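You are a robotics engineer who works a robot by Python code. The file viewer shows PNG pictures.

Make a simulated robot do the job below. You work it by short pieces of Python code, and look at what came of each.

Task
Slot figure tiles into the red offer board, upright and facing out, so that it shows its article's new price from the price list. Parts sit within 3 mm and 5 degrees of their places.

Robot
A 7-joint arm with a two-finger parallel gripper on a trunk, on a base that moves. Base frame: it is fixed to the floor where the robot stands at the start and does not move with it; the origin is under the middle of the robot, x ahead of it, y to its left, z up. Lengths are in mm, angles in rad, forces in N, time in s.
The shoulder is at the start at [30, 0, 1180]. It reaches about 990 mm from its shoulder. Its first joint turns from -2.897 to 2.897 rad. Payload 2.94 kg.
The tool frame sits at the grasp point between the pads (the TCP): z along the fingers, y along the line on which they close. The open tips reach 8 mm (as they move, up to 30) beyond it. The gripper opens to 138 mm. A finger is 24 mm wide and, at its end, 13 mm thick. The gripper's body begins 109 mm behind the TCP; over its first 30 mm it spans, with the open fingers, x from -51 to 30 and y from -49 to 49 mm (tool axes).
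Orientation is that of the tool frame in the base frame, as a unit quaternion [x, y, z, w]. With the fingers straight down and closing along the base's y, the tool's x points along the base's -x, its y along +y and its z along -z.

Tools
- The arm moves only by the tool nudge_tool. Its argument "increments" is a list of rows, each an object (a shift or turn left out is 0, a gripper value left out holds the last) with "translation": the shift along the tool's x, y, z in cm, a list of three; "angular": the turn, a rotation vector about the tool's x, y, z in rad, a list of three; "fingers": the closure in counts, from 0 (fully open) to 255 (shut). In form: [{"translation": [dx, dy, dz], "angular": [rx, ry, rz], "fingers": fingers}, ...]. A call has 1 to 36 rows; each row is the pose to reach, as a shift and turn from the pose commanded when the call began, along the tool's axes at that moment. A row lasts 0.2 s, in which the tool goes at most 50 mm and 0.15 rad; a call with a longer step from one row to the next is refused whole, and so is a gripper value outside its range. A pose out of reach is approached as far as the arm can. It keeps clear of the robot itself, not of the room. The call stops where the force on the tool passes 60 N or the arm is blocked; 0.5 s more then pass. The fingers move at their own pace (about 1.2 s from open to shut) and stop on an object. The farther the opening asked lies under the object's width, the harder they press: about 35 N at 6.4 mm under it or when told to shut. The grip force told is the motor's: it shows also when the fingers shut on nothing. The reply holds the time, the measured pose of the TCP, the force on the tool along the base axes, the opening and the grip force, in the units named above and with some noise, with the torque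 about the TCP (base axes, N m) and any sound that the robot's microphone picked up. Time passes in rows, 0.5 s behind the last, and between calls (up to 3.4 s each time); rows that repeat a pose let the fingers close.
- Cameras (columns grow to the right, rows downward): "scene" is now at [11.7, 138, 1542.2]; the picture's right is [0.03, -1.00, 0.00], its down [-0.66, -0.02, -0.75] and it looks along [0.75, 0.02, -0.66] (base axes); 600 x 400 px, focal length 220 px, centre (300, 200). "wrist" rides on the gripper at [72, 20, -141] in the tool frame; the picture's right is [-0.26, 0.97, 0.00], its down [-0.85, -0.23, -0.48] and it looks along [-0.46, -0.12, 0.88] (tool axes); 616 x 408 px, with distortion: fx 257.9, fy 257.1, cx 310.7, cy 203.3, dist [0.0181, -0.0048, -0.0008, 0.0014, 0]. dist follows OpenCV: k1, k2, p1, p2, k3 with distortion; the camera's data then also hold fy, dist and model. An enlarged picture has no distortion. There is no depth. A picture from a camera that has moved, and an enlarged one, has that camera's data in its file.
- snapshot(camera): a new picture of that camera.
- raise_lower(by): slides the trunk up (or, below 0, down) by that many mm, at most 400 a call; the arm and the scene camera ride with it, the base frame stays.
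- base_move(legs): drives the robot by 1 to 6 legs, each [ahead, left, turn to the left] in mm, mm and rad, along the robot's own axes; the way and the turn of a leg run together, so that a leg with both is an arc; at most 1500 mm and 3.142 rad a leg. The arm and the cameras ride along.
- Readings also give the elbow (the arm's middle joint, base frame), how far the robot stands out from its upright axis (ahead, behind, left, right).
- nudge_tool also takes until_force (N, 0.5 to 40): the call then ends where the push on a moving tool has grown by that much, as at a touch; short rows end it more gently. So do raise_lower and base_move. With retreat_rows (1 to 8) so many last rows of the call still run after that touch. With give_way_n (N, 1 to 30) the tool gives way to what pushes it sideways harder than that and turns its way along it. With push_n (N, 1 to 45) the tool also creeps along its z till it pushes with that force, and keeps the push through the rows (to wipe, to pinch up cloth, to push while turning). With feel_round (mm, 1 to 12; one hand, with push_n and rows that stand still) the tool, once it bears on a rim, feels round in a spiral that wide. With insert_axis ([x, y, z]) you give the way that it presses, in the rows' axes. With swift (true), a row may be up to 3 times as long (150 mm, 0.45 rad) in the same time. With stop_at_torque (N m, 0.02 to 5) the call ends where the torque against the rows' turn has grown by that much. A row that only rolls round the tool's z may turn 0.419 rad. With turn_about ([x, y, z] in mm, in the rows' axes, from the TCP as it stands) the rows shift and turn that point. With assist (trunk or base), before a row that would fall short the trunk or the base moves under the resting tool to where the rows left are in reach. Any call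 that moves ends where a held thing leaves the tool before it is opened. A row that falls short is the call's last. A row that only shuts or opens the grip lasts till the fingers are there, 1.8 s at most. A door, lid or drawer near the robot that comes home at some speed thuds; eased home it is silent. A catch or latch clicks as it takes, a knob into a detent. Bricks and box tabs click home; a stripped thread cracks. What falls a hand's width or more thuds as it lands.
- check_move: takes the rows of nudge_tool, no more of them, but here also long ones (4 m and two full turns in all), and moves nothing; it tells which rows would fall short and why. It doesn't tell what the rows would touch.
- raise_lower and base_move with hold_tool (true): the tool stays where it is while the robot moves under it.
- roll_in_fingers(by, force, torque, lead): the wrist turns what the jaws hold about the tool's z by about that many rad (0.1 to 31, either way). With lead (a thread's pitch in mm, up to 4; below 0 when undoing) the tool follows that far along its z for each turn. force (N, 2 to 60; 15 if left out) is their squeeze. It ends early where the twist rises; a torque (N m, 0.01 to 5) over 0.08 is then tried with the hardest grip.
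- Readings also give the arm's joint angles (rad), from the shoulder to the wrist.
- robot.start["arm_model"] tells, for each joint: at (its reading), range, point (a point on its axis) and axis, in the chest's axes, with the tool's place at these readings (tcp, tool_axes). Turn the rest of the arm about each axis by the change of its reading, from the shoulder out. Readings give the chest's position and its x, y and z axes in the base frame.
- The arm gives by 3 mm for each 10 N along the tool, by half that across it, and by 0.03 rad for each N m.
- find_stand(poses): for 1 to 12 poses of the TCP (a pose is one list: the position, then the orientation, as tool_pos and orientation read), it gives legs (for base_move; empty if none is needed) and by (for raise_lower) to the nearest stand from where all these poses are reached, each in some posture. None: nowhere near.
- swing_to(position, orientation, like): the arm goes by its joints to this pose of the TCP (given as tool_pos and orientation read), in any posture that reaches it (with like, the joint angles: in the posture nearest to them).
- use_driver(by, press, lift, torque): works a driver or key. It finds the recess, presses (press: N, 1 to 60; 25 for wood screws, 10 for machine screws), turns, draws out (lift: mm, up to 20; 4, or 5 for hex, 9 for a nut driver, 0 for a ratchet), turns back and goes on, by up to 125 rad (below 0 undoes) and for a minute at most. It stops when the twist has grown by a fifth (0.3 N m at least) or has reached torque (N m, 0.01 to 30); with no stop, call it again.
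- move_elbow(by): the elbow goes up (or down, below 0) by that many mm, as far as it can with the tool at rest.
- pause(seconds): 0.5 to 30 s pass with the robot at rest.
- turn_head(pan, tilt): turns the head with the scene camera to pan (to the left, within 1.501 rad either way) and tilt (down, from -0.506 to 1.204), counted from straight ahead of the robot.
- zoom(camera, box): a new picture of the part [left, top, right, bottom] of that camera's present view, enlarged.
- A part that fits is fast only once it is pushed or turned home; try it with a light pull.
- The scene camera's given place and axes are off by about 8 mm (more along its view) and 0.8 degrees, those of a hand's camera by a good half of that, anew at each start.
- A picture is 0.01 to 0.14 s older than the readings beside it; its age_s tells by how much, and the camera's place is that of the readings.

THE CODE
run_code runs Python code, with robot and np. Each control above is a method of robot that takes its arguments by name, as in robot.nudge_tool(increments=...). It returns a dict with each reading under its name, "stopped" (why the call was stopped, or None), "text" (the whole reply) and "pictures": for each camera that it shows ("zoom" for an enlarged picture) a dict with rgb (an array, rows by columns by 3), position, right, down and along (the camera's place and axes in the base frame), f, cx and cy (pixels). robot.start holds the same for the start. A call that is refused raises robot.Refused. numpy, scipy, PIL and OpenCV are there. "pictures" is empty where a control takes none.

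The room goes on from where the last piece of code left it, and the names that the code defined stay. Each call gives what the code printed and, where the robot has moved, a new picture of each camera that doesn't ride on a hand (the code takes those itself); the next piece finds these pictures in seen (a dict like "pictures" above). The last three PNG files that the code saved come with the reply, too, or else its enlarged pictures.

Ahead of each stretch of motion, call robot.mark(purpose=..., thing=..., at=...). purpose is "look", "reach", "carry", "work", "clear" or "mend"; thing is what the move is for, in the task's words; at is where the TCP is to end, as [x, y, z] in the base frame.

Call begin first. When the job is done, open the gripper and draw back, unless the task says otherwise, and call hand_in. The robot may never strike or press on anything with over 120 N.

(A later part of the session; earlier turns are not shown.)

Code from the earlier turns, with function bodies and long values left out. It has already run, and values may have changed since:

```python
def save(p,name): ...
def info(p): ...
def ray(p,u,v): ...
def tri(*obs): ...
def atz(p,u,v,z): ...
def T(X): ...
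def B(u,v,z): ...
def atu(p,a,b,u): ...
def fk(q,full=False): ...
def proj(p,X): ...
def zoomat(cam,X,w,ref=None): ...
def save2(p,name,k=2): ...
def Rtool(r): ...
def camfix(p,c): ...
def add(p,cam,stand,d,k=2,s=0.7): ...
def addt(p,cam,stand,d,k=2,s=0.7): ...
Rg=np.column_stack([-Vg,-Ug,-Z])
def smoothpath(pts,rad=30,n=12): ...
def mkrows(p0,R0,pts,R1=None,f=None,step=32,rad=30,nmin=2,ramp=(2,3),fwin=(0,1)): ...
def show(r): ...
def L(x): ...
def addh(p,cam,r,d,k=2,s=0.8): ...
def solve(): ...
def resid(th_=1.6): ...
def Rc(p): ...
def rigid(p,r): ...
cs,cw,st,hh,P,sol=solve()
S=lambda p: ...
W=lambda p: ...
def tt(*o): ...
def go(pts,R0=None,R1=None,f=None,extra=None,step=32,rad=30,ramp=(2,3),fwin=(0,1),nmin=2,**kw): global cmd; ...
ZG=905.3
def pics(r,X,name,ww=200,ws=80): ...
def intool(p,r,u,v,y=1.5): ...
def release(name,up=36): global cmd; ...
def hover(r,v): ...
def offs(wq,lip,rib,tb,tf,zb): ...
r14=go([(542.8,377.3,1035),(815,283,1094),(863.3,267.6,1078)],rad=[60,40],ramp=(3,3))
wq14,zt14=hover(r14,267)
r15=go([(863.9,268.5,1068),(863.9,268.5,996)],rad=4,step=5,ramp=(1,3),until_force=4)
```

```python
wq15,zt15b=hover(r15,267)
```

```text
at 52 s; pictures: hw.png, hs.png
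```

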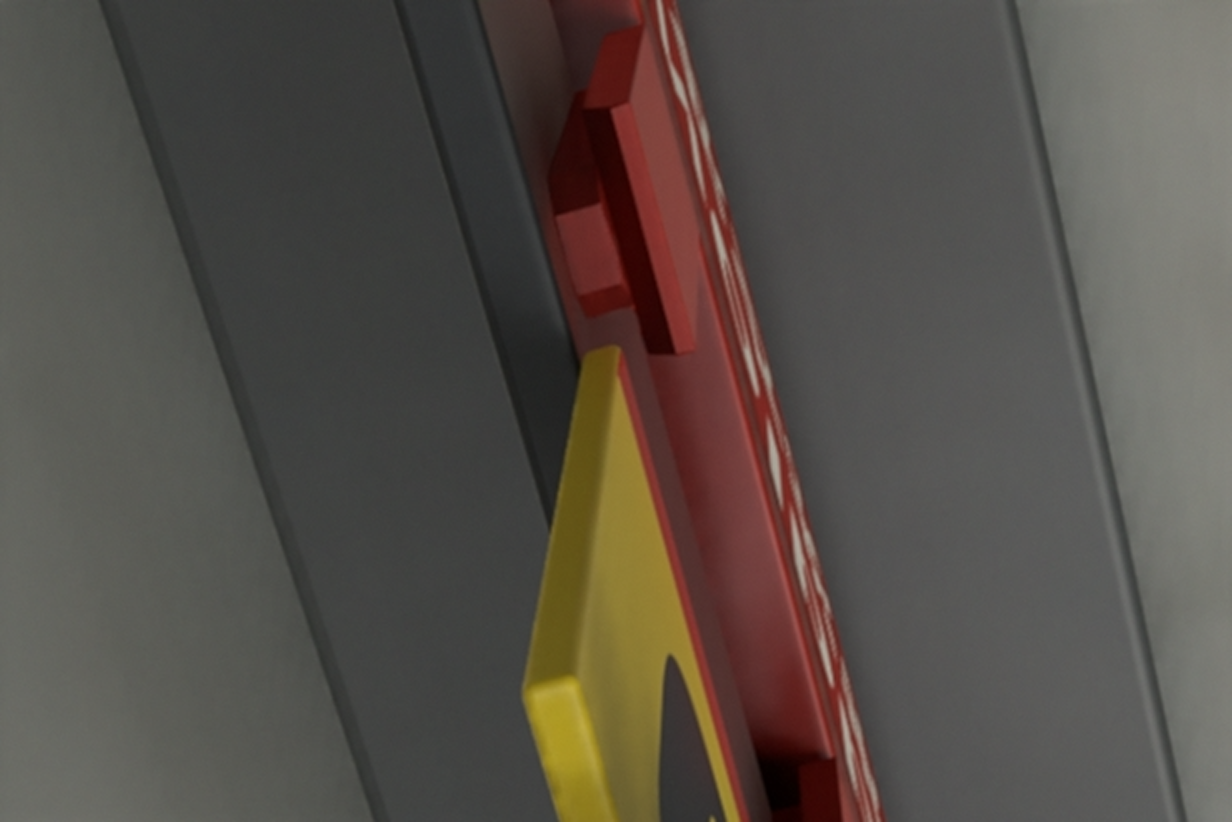

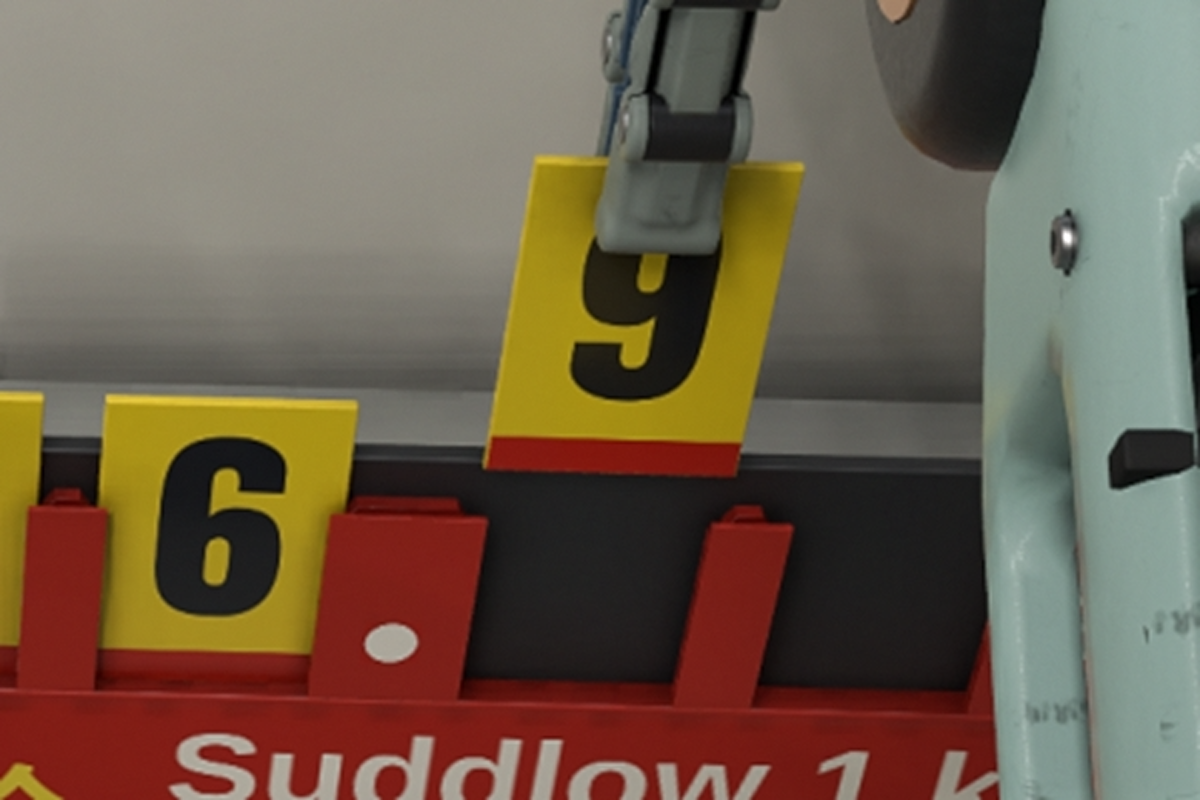

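```python
offs(wq15,(648,352),(588,318),(584,353),(620,345),969.5)
for n,uv,z in [('tile front near',(622,348),969.5),('tile front far',(752,820),969.5),('backing rear a',(395,0),969.5),('backing rear b',(549,520),969.5),('backing front a',(477,0),969.5),('backing front b',(578,350),969.5)]:
    print(n,T(atz(W(wq15),uv[0]/2,uv[1]/2,z)))
for n,uv in dict(BL=(484,470),BR=(736,477)).items(): print(n,T(atu(S(zt15b),uv[0]/2,uv[1]/2,862)))
```

```text
lip [861.77 240.16 953.5 ] rib [865.69 236.39 953.5 ] tile [865.34 236.23 969.5 ] [862.57 236.38 969.5 ] -> du -0.22838026579131565 dv 1.287056092472966
tile front near [862.48 236.63 969.5 ]
tile front far [862.36 274.76 969.5 ]
backing rear a [871.64 209.23 969.5 ]
backing rear b [871.41 247.48 969.5 ]
backing front a [865.96 210.77 969.5 ]
backing front b [865.72 235.9  969.5 ]
BL [862.   295.34 969.19]
BR [862.   236.34 969.26]
at 52 s; pictures: none, as the robot has not moved
```

```python
cmd=B(863.7,268.2,1071.2)
robot.mark(purpose='carry',thing='figure tile 9',at=L(B(863.1,268.9,999)))
rows=mkrows(cmd,Rg,[B(862.3,269.1,1071.4)],nmin=1)
base=np.array(rows[-1]['translation'])
for rw in mkrows(B(862.3,269.1,1071.4),Rg,[B(862.3,269.1,1064),B(863.0,269.0,1054),B(863.1,268.8,996)],rad=3,step=5,ramp=(2,3)):
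    rw['translation']=L(base+rw['translation']);rows.append(rw)
r16=robot.nudge_tool(increments=rows,until_force=4);print(len(rows));show(r16)
w16,s16,wt16,zt16=pics(r16,(862,267,950),'i3',180,70)
```

```text
19
stopped stopped in row 19: the force on the tool changed by as much as was asked; the commanded pose now lies on the row's line, as far along as the tool got | uvz [862.65 268.34 999.5 ] | rot err(tool axes, deg) [0.19 0.31 0.29] | F uvz [ 0.18 -0.37  0.3 ]
time: 56.2
tool_pos: [898.3, 96.1, 999.5]
orientation: [-0.635, 0.772, -0.003, -0.001]
wrist_force: [0.1, -0.4, 0.3]
ft_torque: [-0.03, -0.01, -0.04]
opening: 2.7
grip_force: 31.9
joint angles: [-0.002, 0.967, -0.108, 0.951, 0.089, 1.225, -1.653]
elbow: [569.6, 188.4, 1355.7]
joints allow a turn about the tool's z of: [5.061, -1.571]
trunk travel left (down, up): [-400.0, 54.0]
robot x, y, heading: [231.3, 256.9, -0.186]
stands out: [734.0, 283.0, 283.0, 283.0]
chest position: [229.9, 255.8, 1180.1]
chest axes: [[0.9829, -0.1844, 0.0001], [0.1844, 0.9829, 0.0], [-0.0001, 0.0, 1.0]]
head pan, tilt: [0.033, 0.726]
stopped in row 19: the force on the tool changed by as much as was asked; the commanded pose now lies on the row's line, as far along as the tool got
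at 56 s; pictures: scene, i3w.png, i3s.png
```

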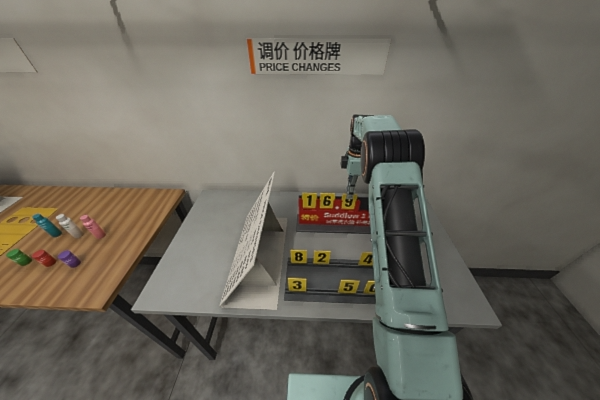

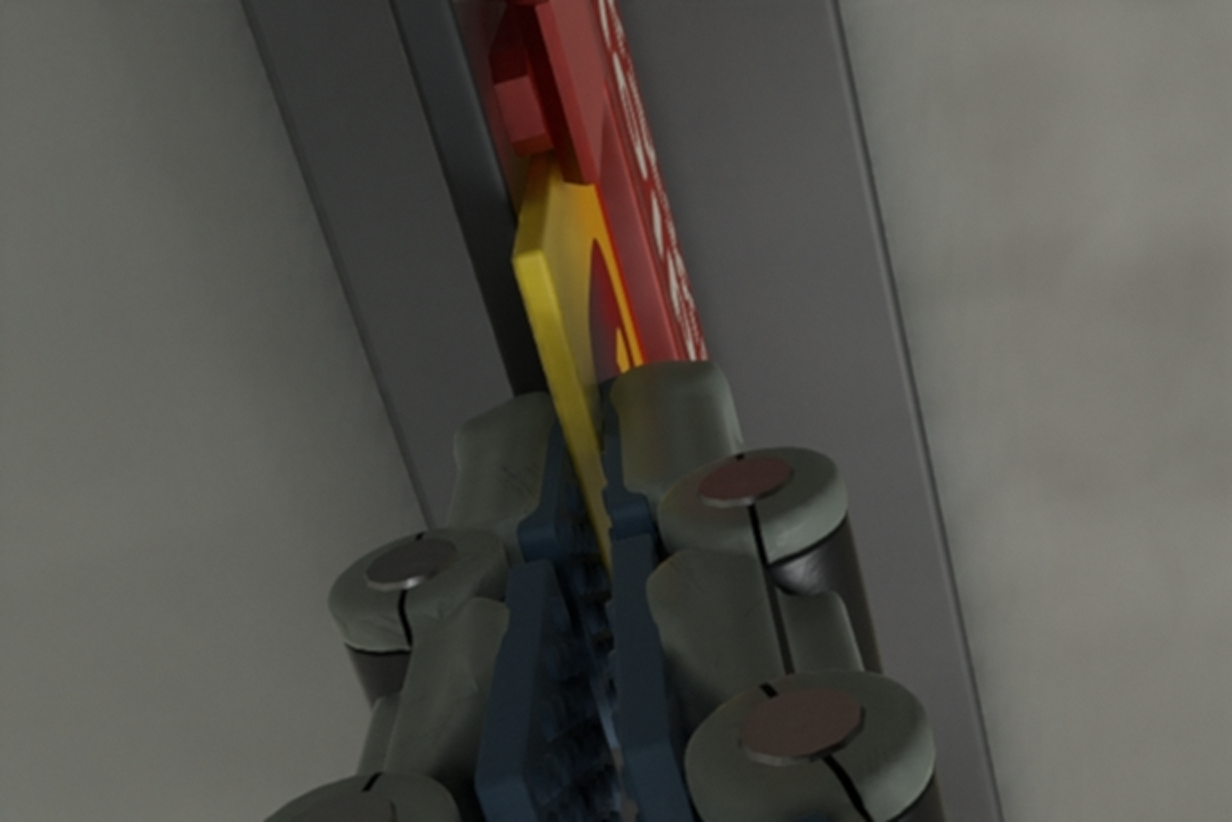

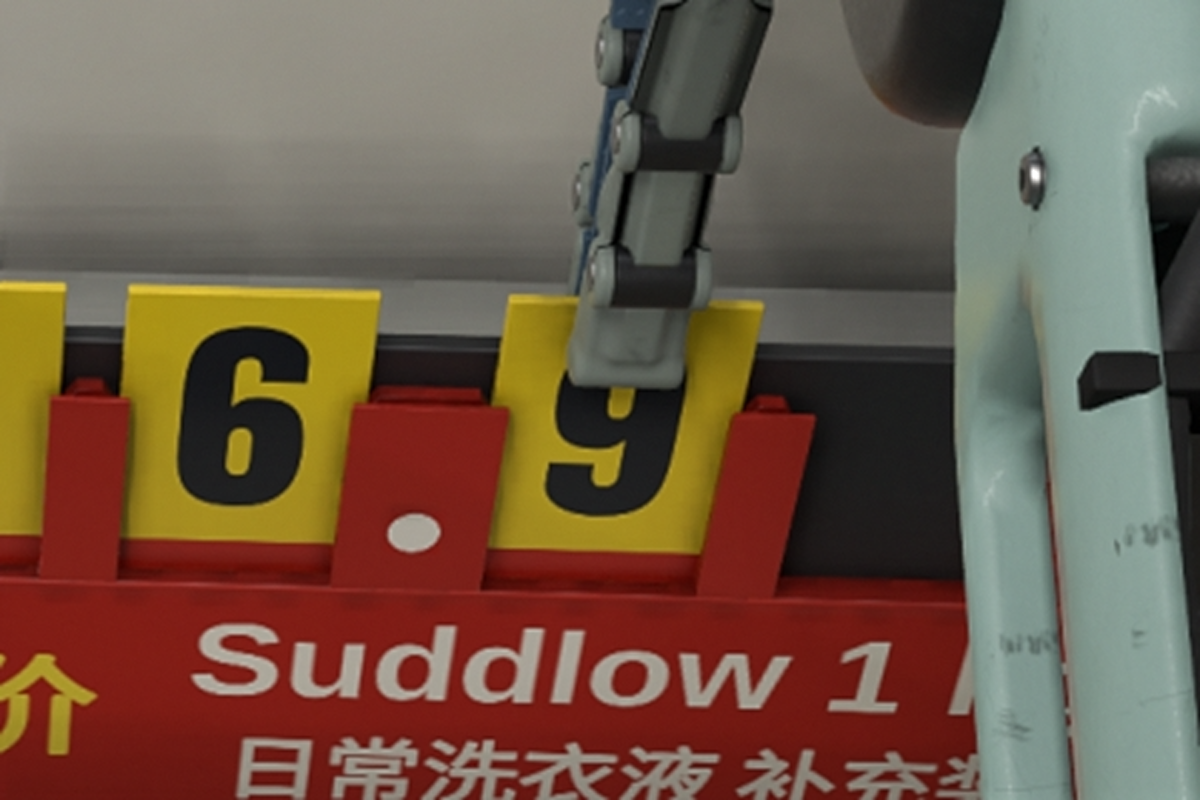

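```python
cmd=B(863.1,268.8,999.3)
r17=release('figure tile 9')
assert not r17['stopped'] and r17['opening']>15
robot.mark(purpose='reach',thing='figure tile 0',at=L(B(543.7,207.4,ZG)))
r18=go([(800,257,1045),(543.7,207.4,995),(543.7,207.4,ZG)],rad=[30,45],ramp=(2,4),f=(200,215),fwin=(.9,1),extra=[255])
w18,s18,wt18,zt18=pics(r18,(543.7,207.4,870),'g4',240)
```

```text
stopped None | uvz [ 860.71  268.36 1036.1 ] | rot err(tool axes, deg) [0.19 0.31 0.21] | F uvz [-0.47 -0.7  -0.3 ]
time: 57.7
tool_pos: [896.4, 96.5, 1036.1]
orientation: [-0.636, 0.772, -0.003, -0.001]
wrist_force: [-0.6, -0.6, -0.3]
ft_torque: [0.01, 0.0, 0.0]
opening: 30.0
grip_force: 0.0
joint angles: [0.002, 0.93, -0.106, 0.915, 0.084, 1.299, -1.651]
elbow: [561.5, 190.9, 1367.9]
joints allow a turn about the tool's z of: [4.887, -1.571]
trunk travel left (down, up): [-400.0, 54.0]
robot x, y, heading: [231.3, 256.9, -0.186]
stands out: [732.0, 283.0, 283.0, 283.0]
chest position: [230.0, 255.7, 1180.1]
chest axes: [[0.9829, -0.1844, 0.0], [0.1844, 0.9829, 0.0], [0.0, 0.0, 1.0]]
head pan, tilt: [0.033, 0.726]
17 rows
stopped None | uvz [543.49 208.56 904.5 ] | rot err(tool axes, deg) [0.1  0.23 0.21] | F uvz [-0.47 -0.19  0.8 ]
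time: 62.0
tool_pos: [573.6, 99.3, 904.5]
orientation: [-0.636, 0.772, -0.002, -0.001]
wrist_force: [-0.5, -0.1, 0.8]
ft_torque: [-0.01, -0.04, -0.01]
opening: 3.2
grip_force: 31.7
joint angles: [0.162, 0.452, -0.11, 2.314, 0.12, 0.379, -1.936]
elbow: [434.0, 180.7, 1485.6]
joints allow a turn about the tool's z of: [5.934, -2.269]
trunk travel left (down, up): [-400.0, 54.0]
robot x, y, heading: [231.3, 256.9, -0.186]
stands out: [417.0, 283.0, 283.0, 283.0]
chest position: [230.0, 255.8, 1180.1]
chest axes: [[0.9829, -0.1844, 0.0], [0.1844, 0.9829, 0.0], [0.0, 0.0, 1.0]]
head pan, tilt: [0.033, 0.726]
at 62 s; pictures: scene, g4w.png, g4s.png
```

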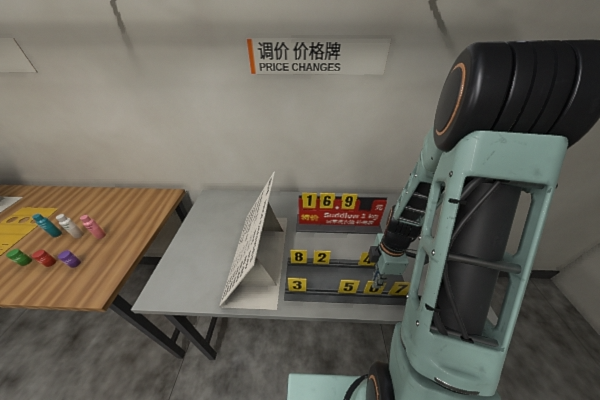

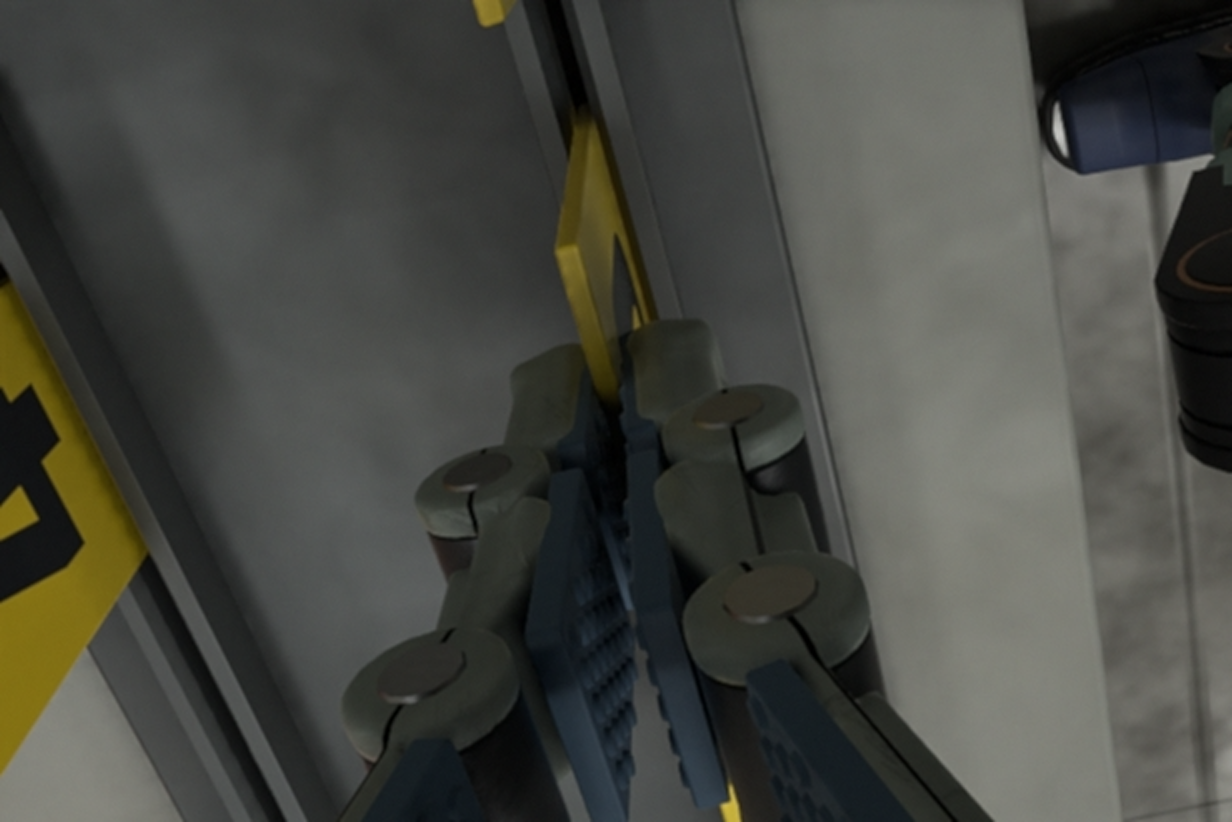

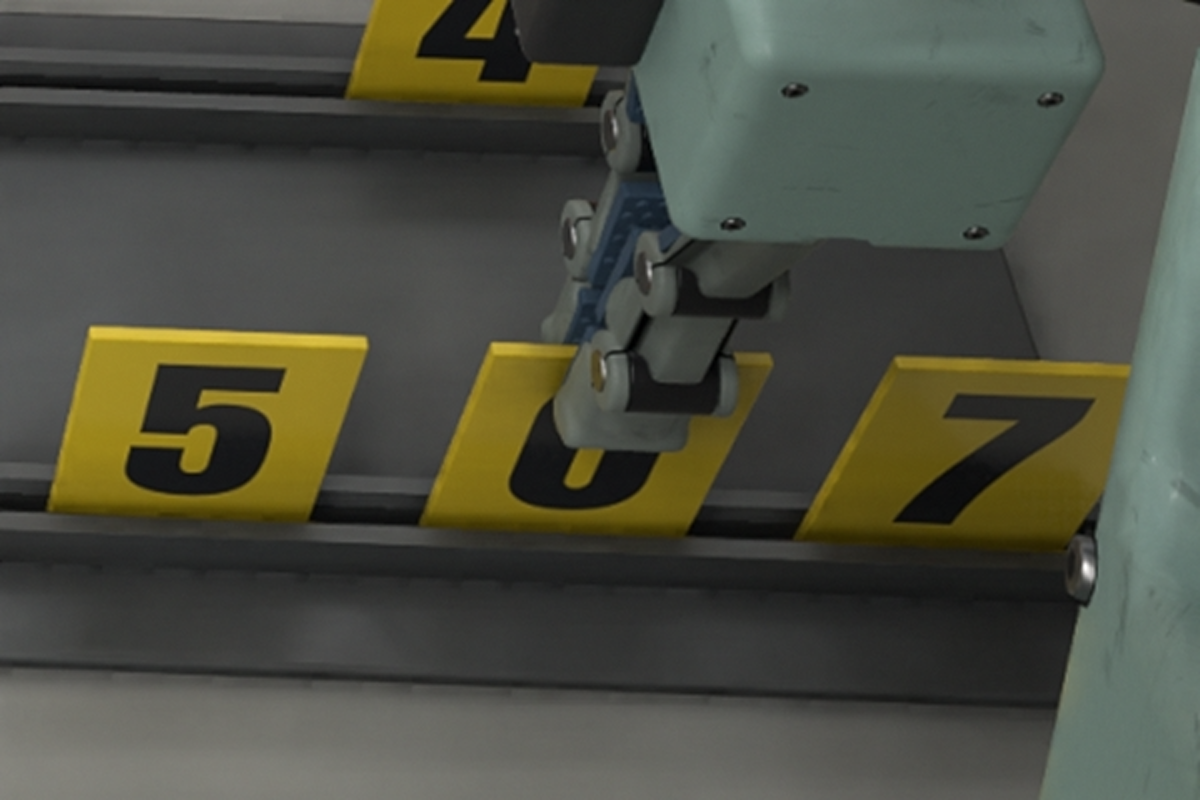

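```python
robot.mark(purpose='carry',thing='figure tile 0',at=L(B(863.0,195.6,1078)))
r19=go([(543.7,207.4,1035),(815,196,1094),(863.0,195.6,1078)],rad=[60,40],ramp=(3,3))
wq19,zt19=hover(r19,195)
```

```text
17 rows
stopped None | uvz [ 863.26  195.58 1077.  ] | rot err(tool axes, deg) [0.1  0.23 0.21] | F uvz [-0.02 -0.92 -0.2 ]
time: 65.8
tool_pos: [884.8, 24.6, 1077.0]
orientation: [-0.636, 0.772, -0.002, -0.001]
wrist_force: [-0.2, -0.9, -0.2]
ft_torque: [0.0, -0.01, 0.0]
opening: 3.2
grip_force: 31.5
joint angles: [0.117, 0.955, -0.112, 0.747, 0.089, 1.442, -1.758]
elbow: [556.5, 155.4, 1360.3]
joints allow a turn about the tool's z of: [5.061, -1.396]
trunk travel left (down, up): [-400.0, 54.0]
robot x, y, heading: [231.3, 256.9, -0.186]
stands out: [734.0, 283.0, 283.0, 283.0]
chest position: [231.0, 254.9, 1179.5]
chest axes: [[0.9829, -0.1844, 0.0], [0.1844, 0.9829, 0.0], [0.0, 0.0, 1.0]]
head pan, tilt: [0.033, 0.726]
at 66 s; pictures: scene, hw.png, hs.png
```

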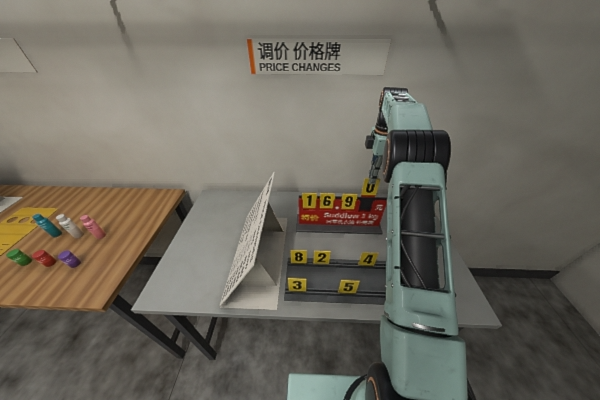

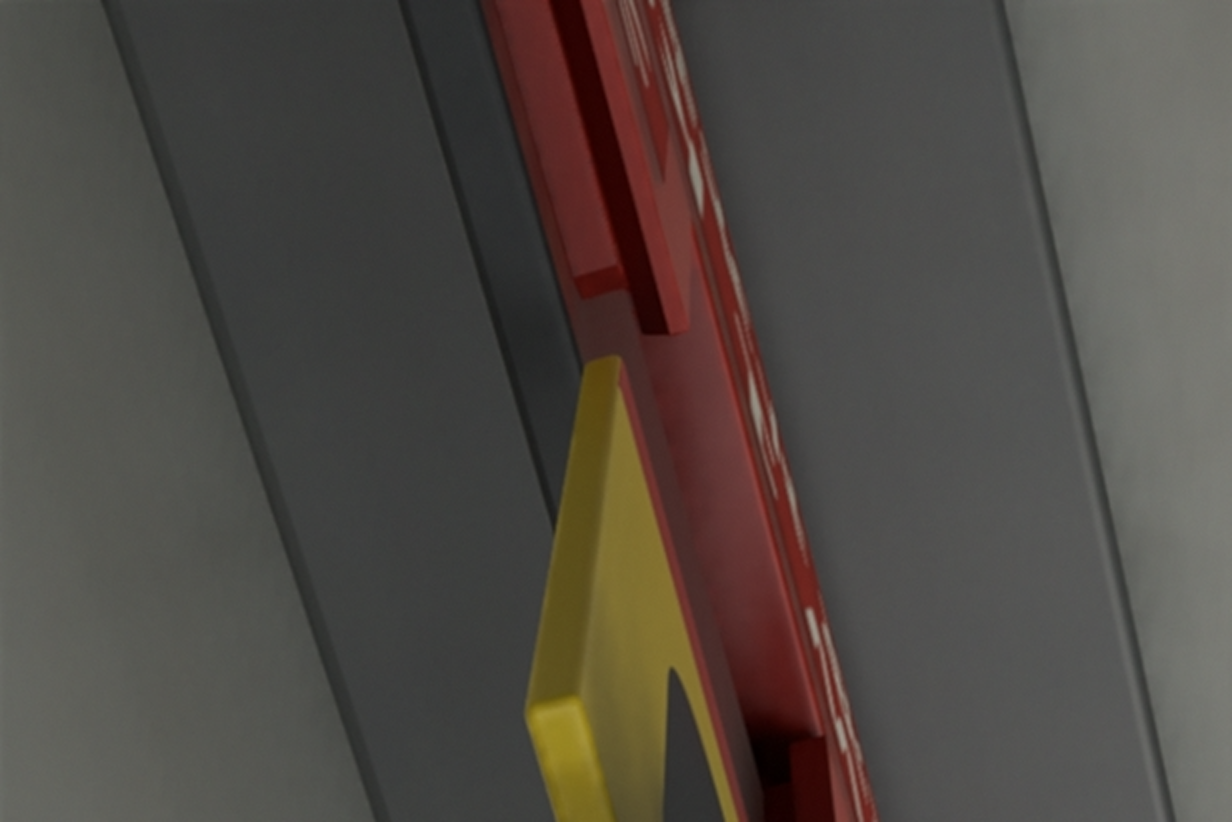

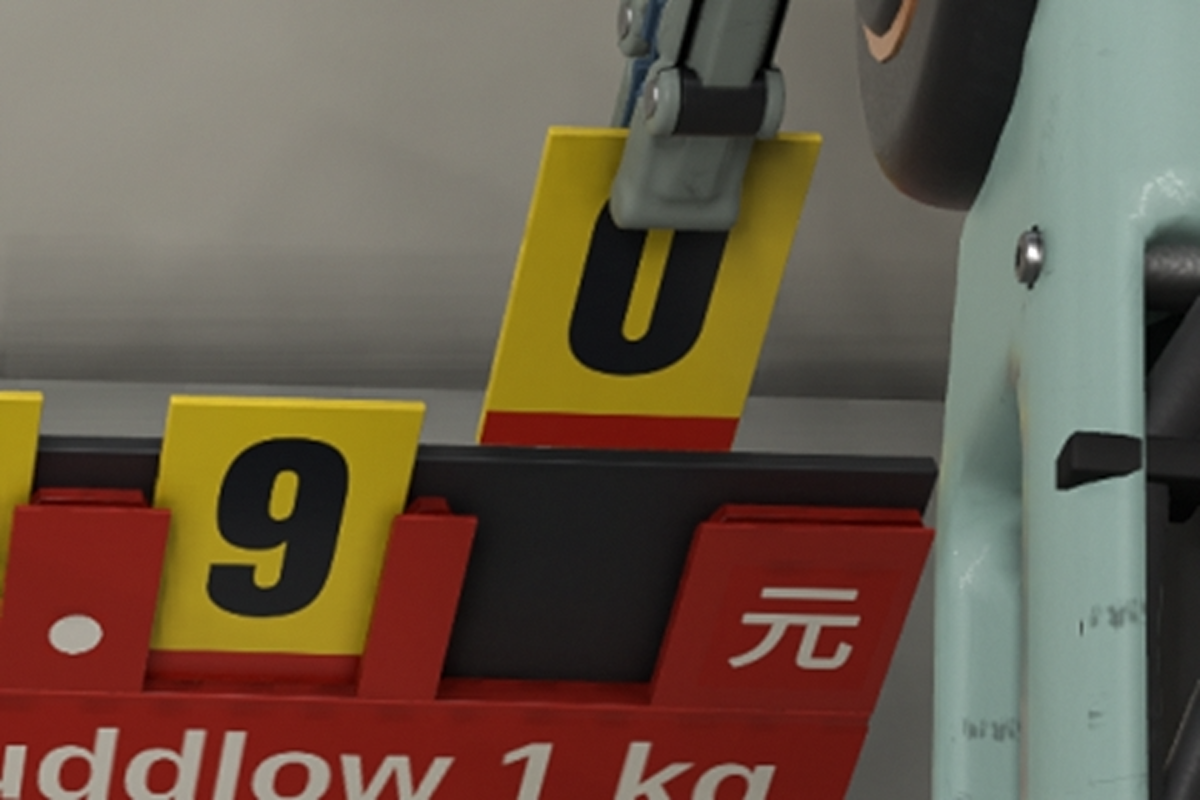

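```python
offs(wq19,(642,333),(583,299),(585,363),(621,355),976.5)
robot.mark(purpose='carry',thing='figure tile 0',at=L(B(862.7,195.8,998.5)))
r20=go([(862.1,195.8,1072),(862.1,195.8,1064),(862.6,195.8,1054),(862.7,195.8,995.5)],rad=3,step=5,ramp=(2,3),until_force=4)
w20,s20,wt20,zt20=pics(r20,(863,195,950),'i4',180,70)
```

```text
lip [861.78 167.88 953.5 ] rib [865.7  164.07 953.5 ] tile [864.94 165.08 976.5 ] [862.18 165.22 976.5 ] -> du 0.17897434889937358 dv 0.11884769394686145
20 rows
stopped stopped in row 17: the force on the tool changed by as much as was asked; the commanded pose now lies on the row's line, as far along as the tool got | uvz [ 863.19  196.48 1012.3 ] | rot err(tool axes, deg) [0.1  0.23 0.04] | F uvz [ 2.06 -0.61  0.6 ]
time: 69.7
tool_pos: [884.9, 25.5, 1012.3]
orientation: [-0.637, 0.771, -0.002, -0.001]
wrist_force: [1.9, -1.0, 0.6]
ft_torque: [-0.04, -0.13, 0.05]
opening: 3.2
grip_force: 31.7
joint angles: [0.115, 0.981, -0.099, 0.887, 0.084, 1.274, -1.761]
elbow: [561.5, 150.7, 1348.7]
joints allow a turn about the tool's z of: [5.061, -1.396]
trunk travel left (down, up): [-400.0, 53.0]
robot x, y, heading: [231.3, 256.9, -0.186]
stands out: [733.0, 283.0, 283.0, 283.0]
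chest position: [231.2, 254.8, 1179.5]
chest axes: [[0.9829, -0.1844, -0.0003], [0.1844, 0.9829, 0.0], [0.0003, -0.0001, 1.0]]
head pan, tilt: [0.033, 0.726]
stopped in row 17: the force on the tool changed by as much as was asked; the commanded pose now lies on the row's line, as far along as the tool got
at 70 s; pictures: scene, i4w.png, i4s.png
```

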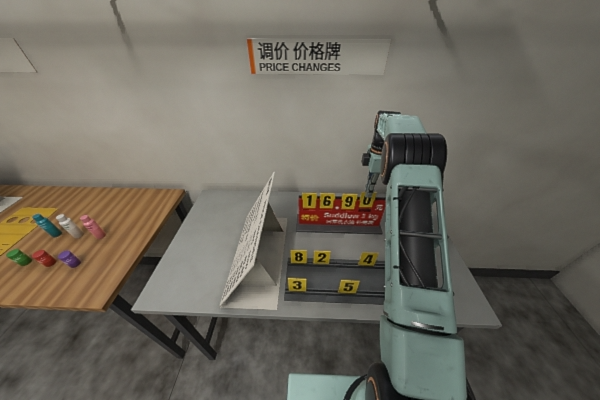

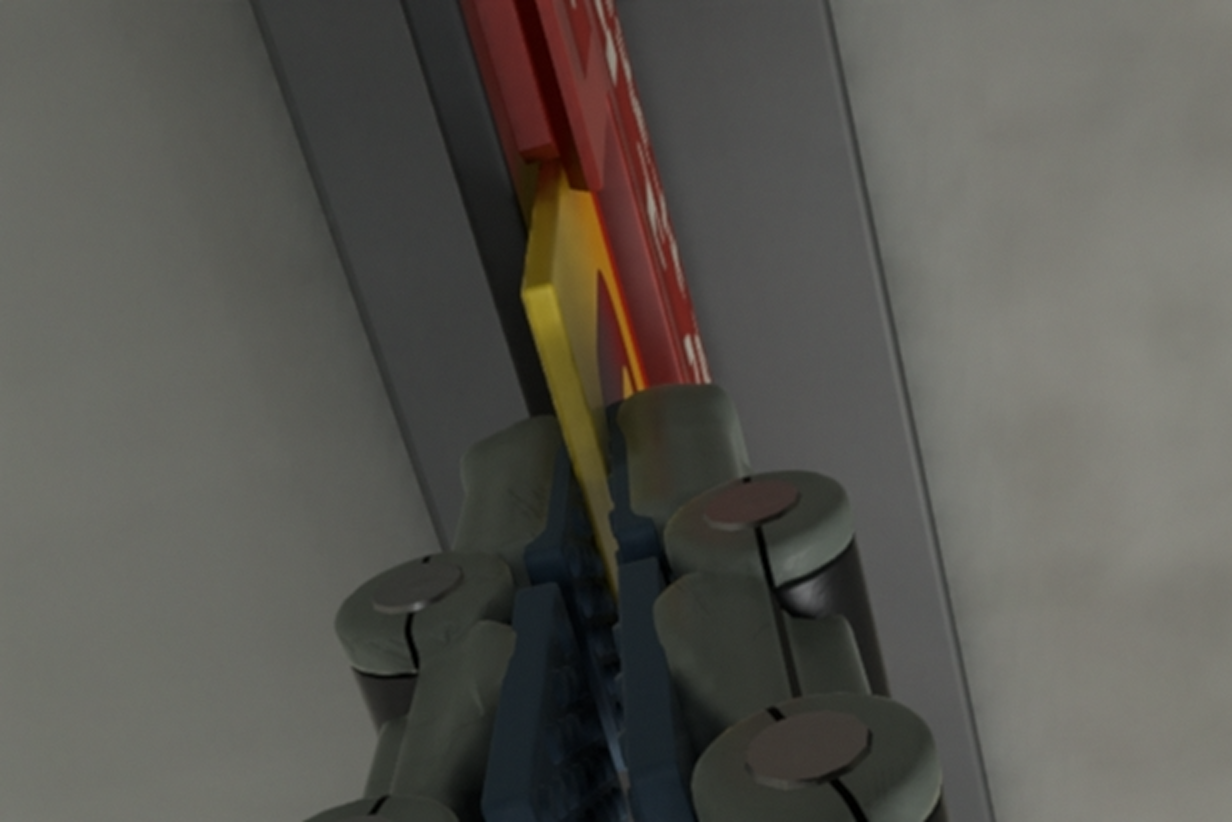

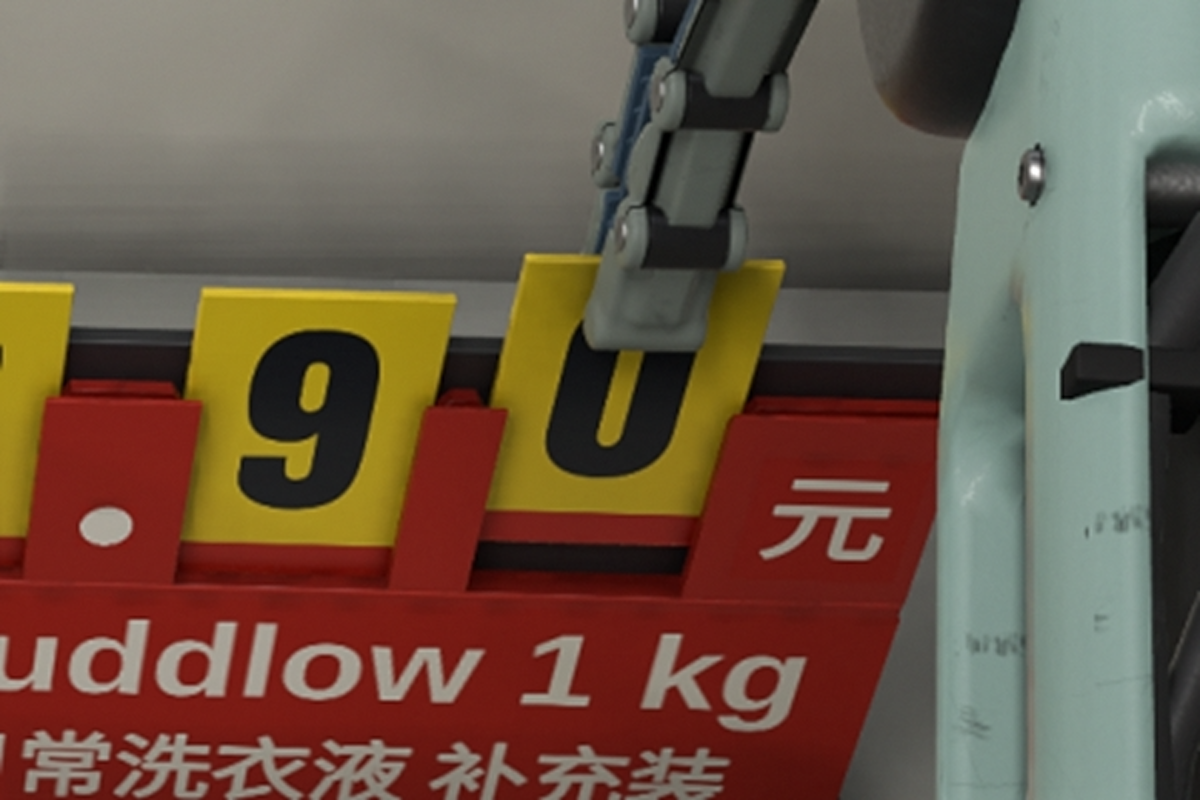

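```python
cmd=B(862.7,195.8,1012.5)
robot.mark(purpose='carry',thing='figure tile 0',at=L(B(863.5,195.5,998.5)))
r21=go([(863.5,195.5,1010.5),(863.5,195.5,995.5)],rad=1,step=4,ramp=(2,2),until_force=4)
w21,s21,wt21,zt21=pics(r21,(863,195,950),'i4',180,70)
```

```text
7 rows
stopped stopped in row 7: the force on the tool changed by as much as was asked; the commanded pose now lies on the row's line, as far along as the tool got | uvz [863.5  194.91 999.5 ] | rot err(tool axes, deg) [0.02 0.16 0.29] | F uvz [ 1.27 -0.26  1.  ]
time: 71.7
tool_pos: [884.9, 23.9, 999.5]
orientation: [-0.635, 0.772, -0.001, -0.001]
wrist_force: [1.2, -0.5, 1.0]
ft_torque: [0.02, 0.0, 0.01]
opening: 3.2
grip_force: 31.5
joint angles: [0.119, 0.998, -0.096, 0.888, 0.082, 1.257, -1.761]
elbow: [564.5, 152.5, 1346.1]
joints allow a turn about the tool's z of: [5.061, -1.396]
trunk travel left (down, up): [-401.0, 53.0]
robot x, y, heading: [231.3, 256.9, -0.186]
stands out: [734.0, 283.0, 283.0, 283.0]
chest position: [231.0, 254.9, 1179.5]
chest axes: [[0.9829, -0.1844, 0.0], [0.1844, 0.9829, 0.0], [0.0, 0.0, 1.0]]
head pan, tilt: [0.033, 0.726]
stopped in row 7: the force on the tool changed by as much as was asked; the commanded pose now lies on the row's line, as far along as the tool got
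at 72 s; pictures: scene, i4w.png, i4s.png
```

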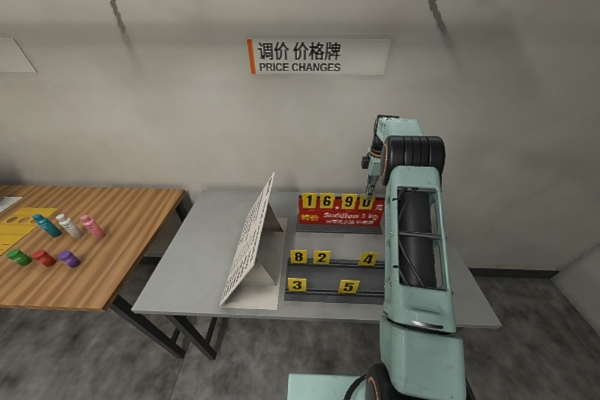

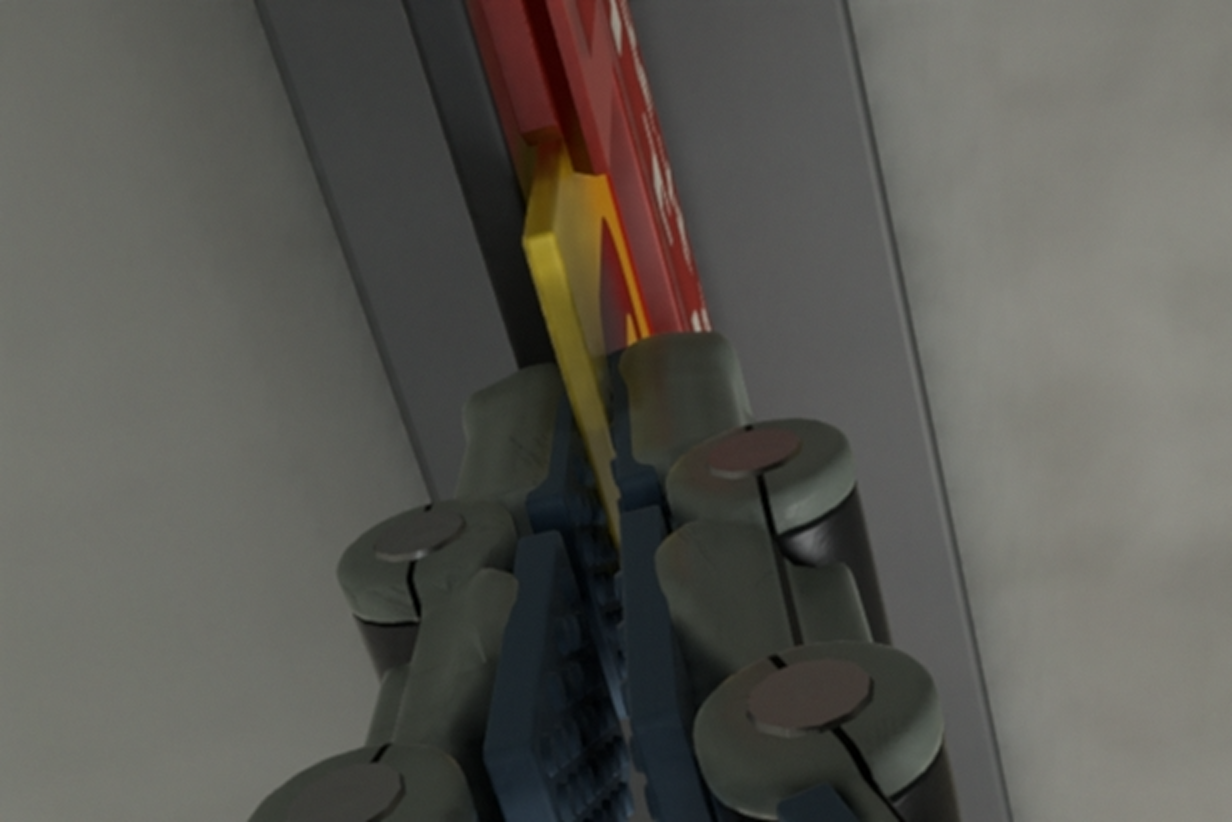

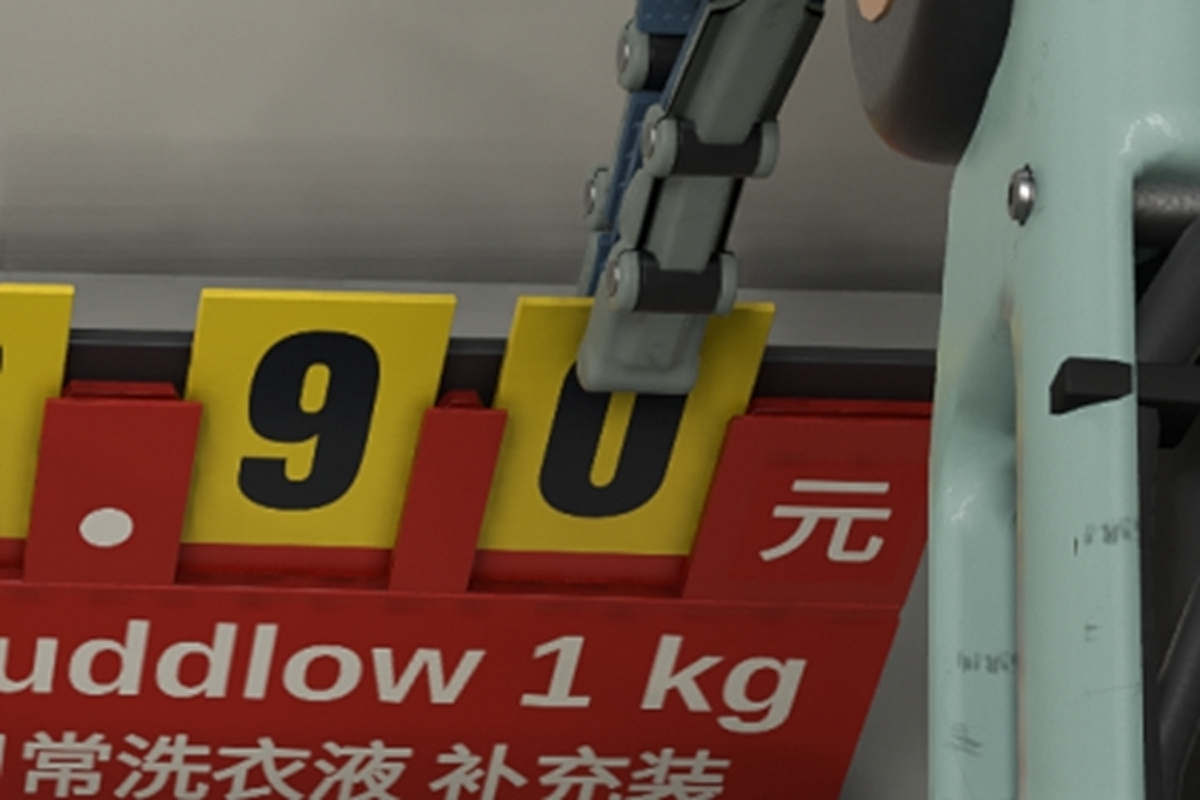

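```python
cmd=B(863.5,195.5,999.3)
robot.mark(purpose='clear',thing='figure tile 0',at=L(B(700,130,1110)))
rows=[{'translation':[0,0,0],'fingers':226}]+mkrows(cmd,Rg,[B(863.5,195.5,1075),B(700,130,1110)],f=(226,0),rad=30,ramp=(3,3),fwin=(.2,1))
r22=robot.nudge_tool(increments=rows);show(r22)
s22=robot.snapshot(camera='scene')['pictures']['scene']
zf=zoomat('scene',B(860,292,900),105,s22);save2(zf,'f1.png')
zg=zoomat('scene',B(700,300,860),170,s22);save2(zg,'f2.png')
w22=robot.snapshot(camera='wrist')['pictures']['wrist']
wf=rigid(zoomat('wrist',B(862,270,950),260,w22),r22);save2(wf,'f3.png')
```

```text
stopped None | uvz [ 698.84  129.06 1110.6 ] | rot err(tool axes, deg) [0.25 0.06 0.13] | F uvz [-0.55  0.71 -0.1 ]
time: 74.8
tool_pos: [710.6, -8.8, 1110.6]
orientation: [-0.636, 0.771, -0.002, 0.001]
wrist_force: [-0.4, 0.8, -0.1]
ft_torque: [-0.02, 0.0, -0.01]
opening: 138.0
grip_force: 0.1
joint angles: [0.253, 0.443, -0.106, 1.541, 0.047, 1.155, -1.932]
elbow: [427.3, 168.0, 1489.8]
joints allow a turn about the tool's z of: [5.585, -1.222]
trunk travel left (down, up): [-401.0, 53.0]
robot x, y, heading: [231.3, 256.9, -0.186]
stands out: [615.0, 283.0, 283.0, 283.0]
chest position: [231.1, 254.9, 1179.5]
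chest axes: [[0.9829, -0.1844, -0.0001], [0.1844, 0.9829, 0.0], [0.0001, 0.0, 1.0]]
head pan, tilt: [0.033, 0.726]
at 75 s; pictures: scene, f1.png, f2.png, f3.png
```

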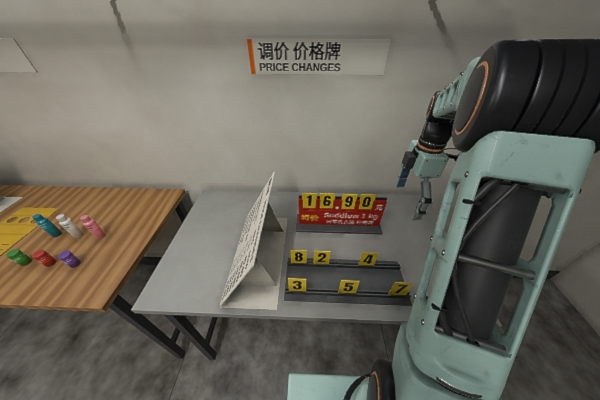

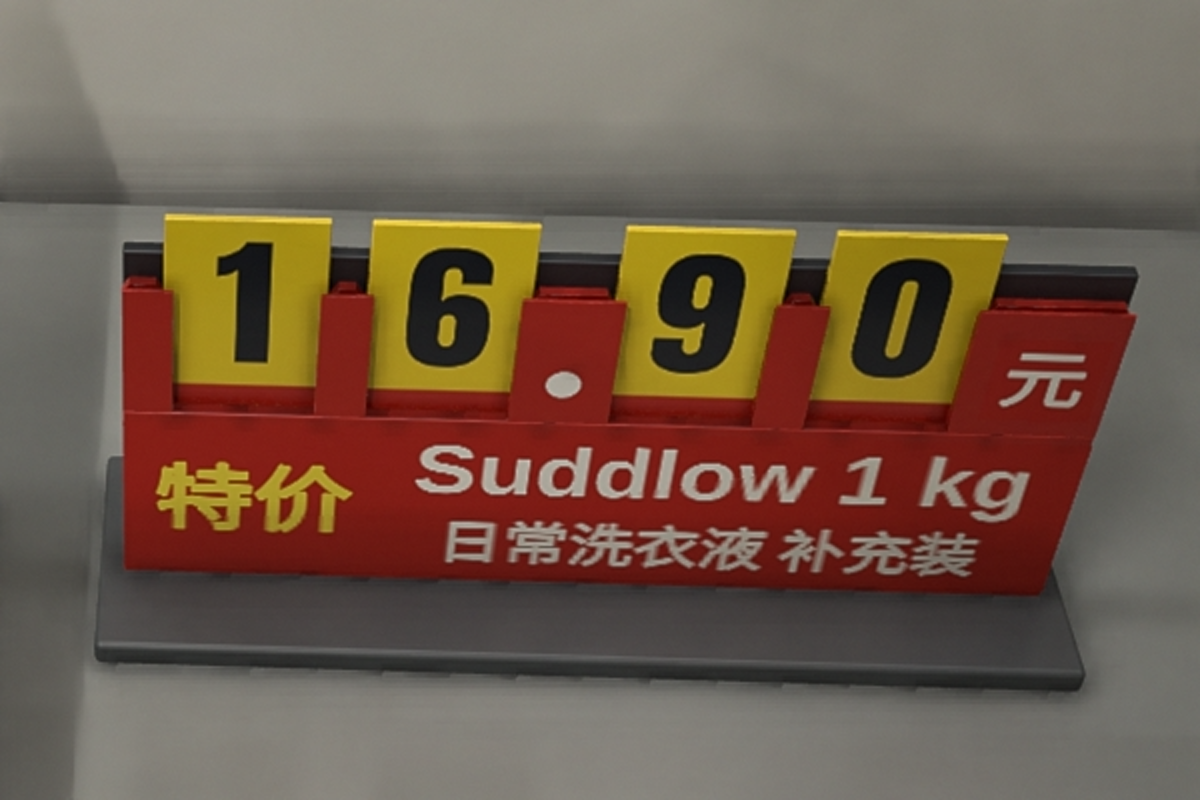

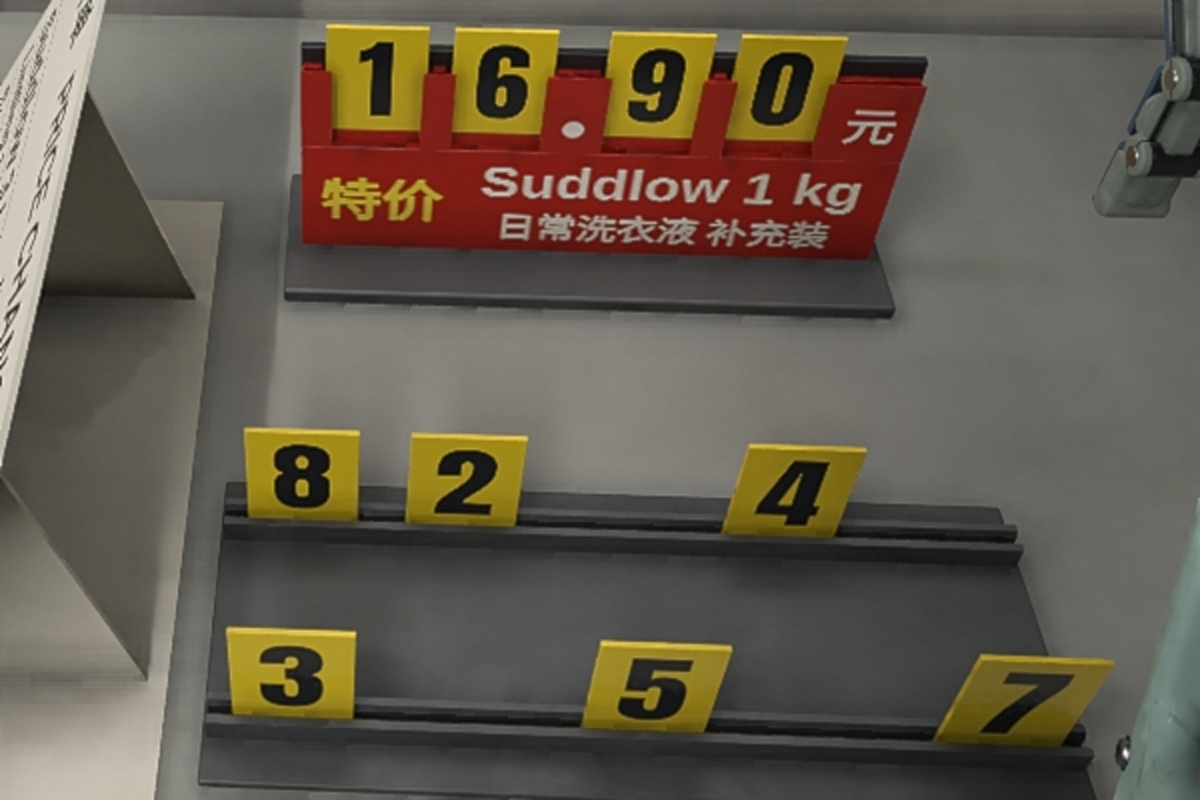

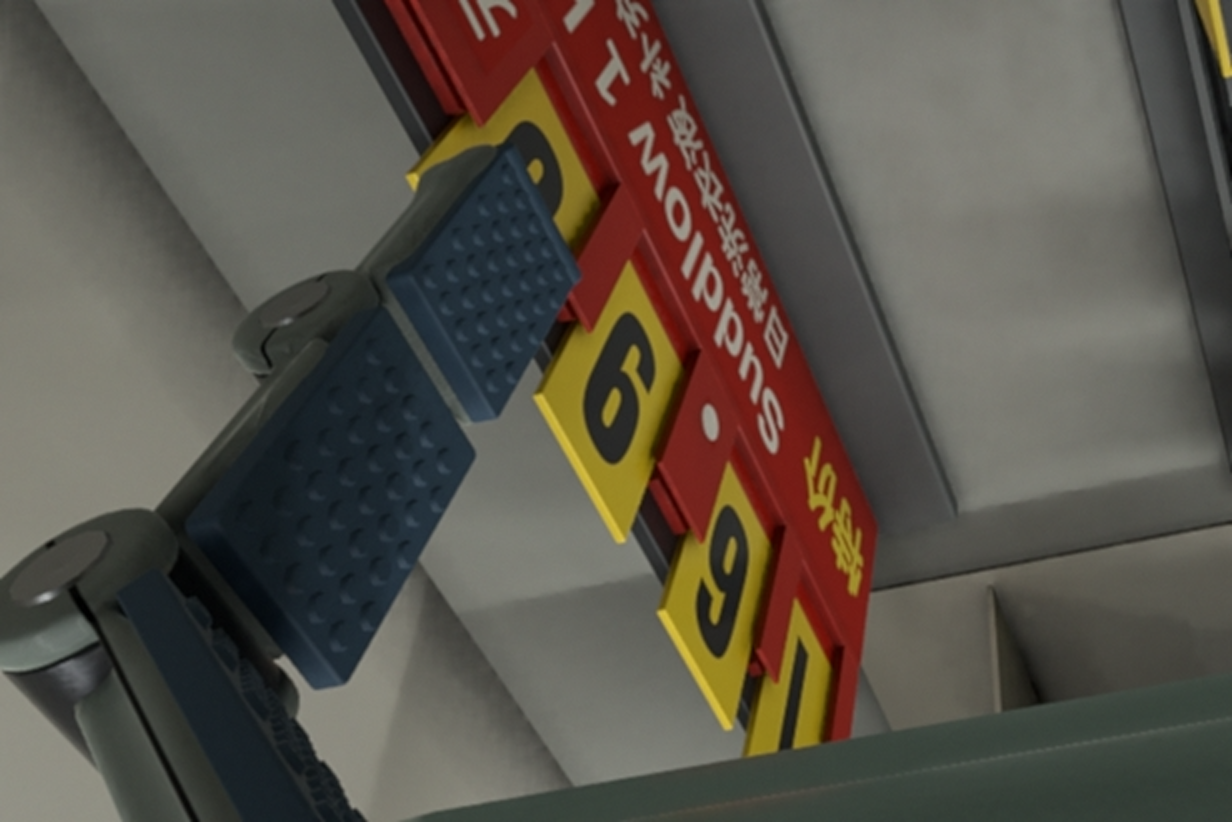

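```python
for k,a,b,vc,u in [('1',(164,219),(332,223),429.05,860.3),('6',(373,224),(542,228),357.1,860.9),('9',(627,230),(796,234),267.1,861.6),('0',(838,235),(1008,239),195.2,862.1)]:
    A=T(atu(S(zf),a[0]/2,a[1]/2,u));C=T(atu(S(zf),b[0]/2,b[1]/2,u))
    print(k,'sideways',round((A[1]+C[1])/2-vc,1),'top vs seated',round((A[2]+C[2])/2-988.4,1),'roll deg',round(np.degrees((A[2]-C[2])/58),1))
print('board corners moved',T(atu(S(zf),125/2,569/2,856.7))-T(P['rBL']),T(atu(S(zf),1041/2,594/2,859.1))-T(P['rBR']))
```

```text
1 sideways 0.4 top vs seated -0.4 roll deg -0.3
6 sideways -0.9 top vs seated -0.5 roll deg -0.3
9 sideways 0.7 top vs seated -0.5 roll deg -0.3
0 sideways -0.5 top vs seated -0.5 roll deg -0.3
board corners moved [-0.03 -0.1   0.06] [ 0.01 -0.11  0.04]
at 75 s; pictures: none, as the robot has not moved
```

Request:
hand_in()

```text
Handed in.
```

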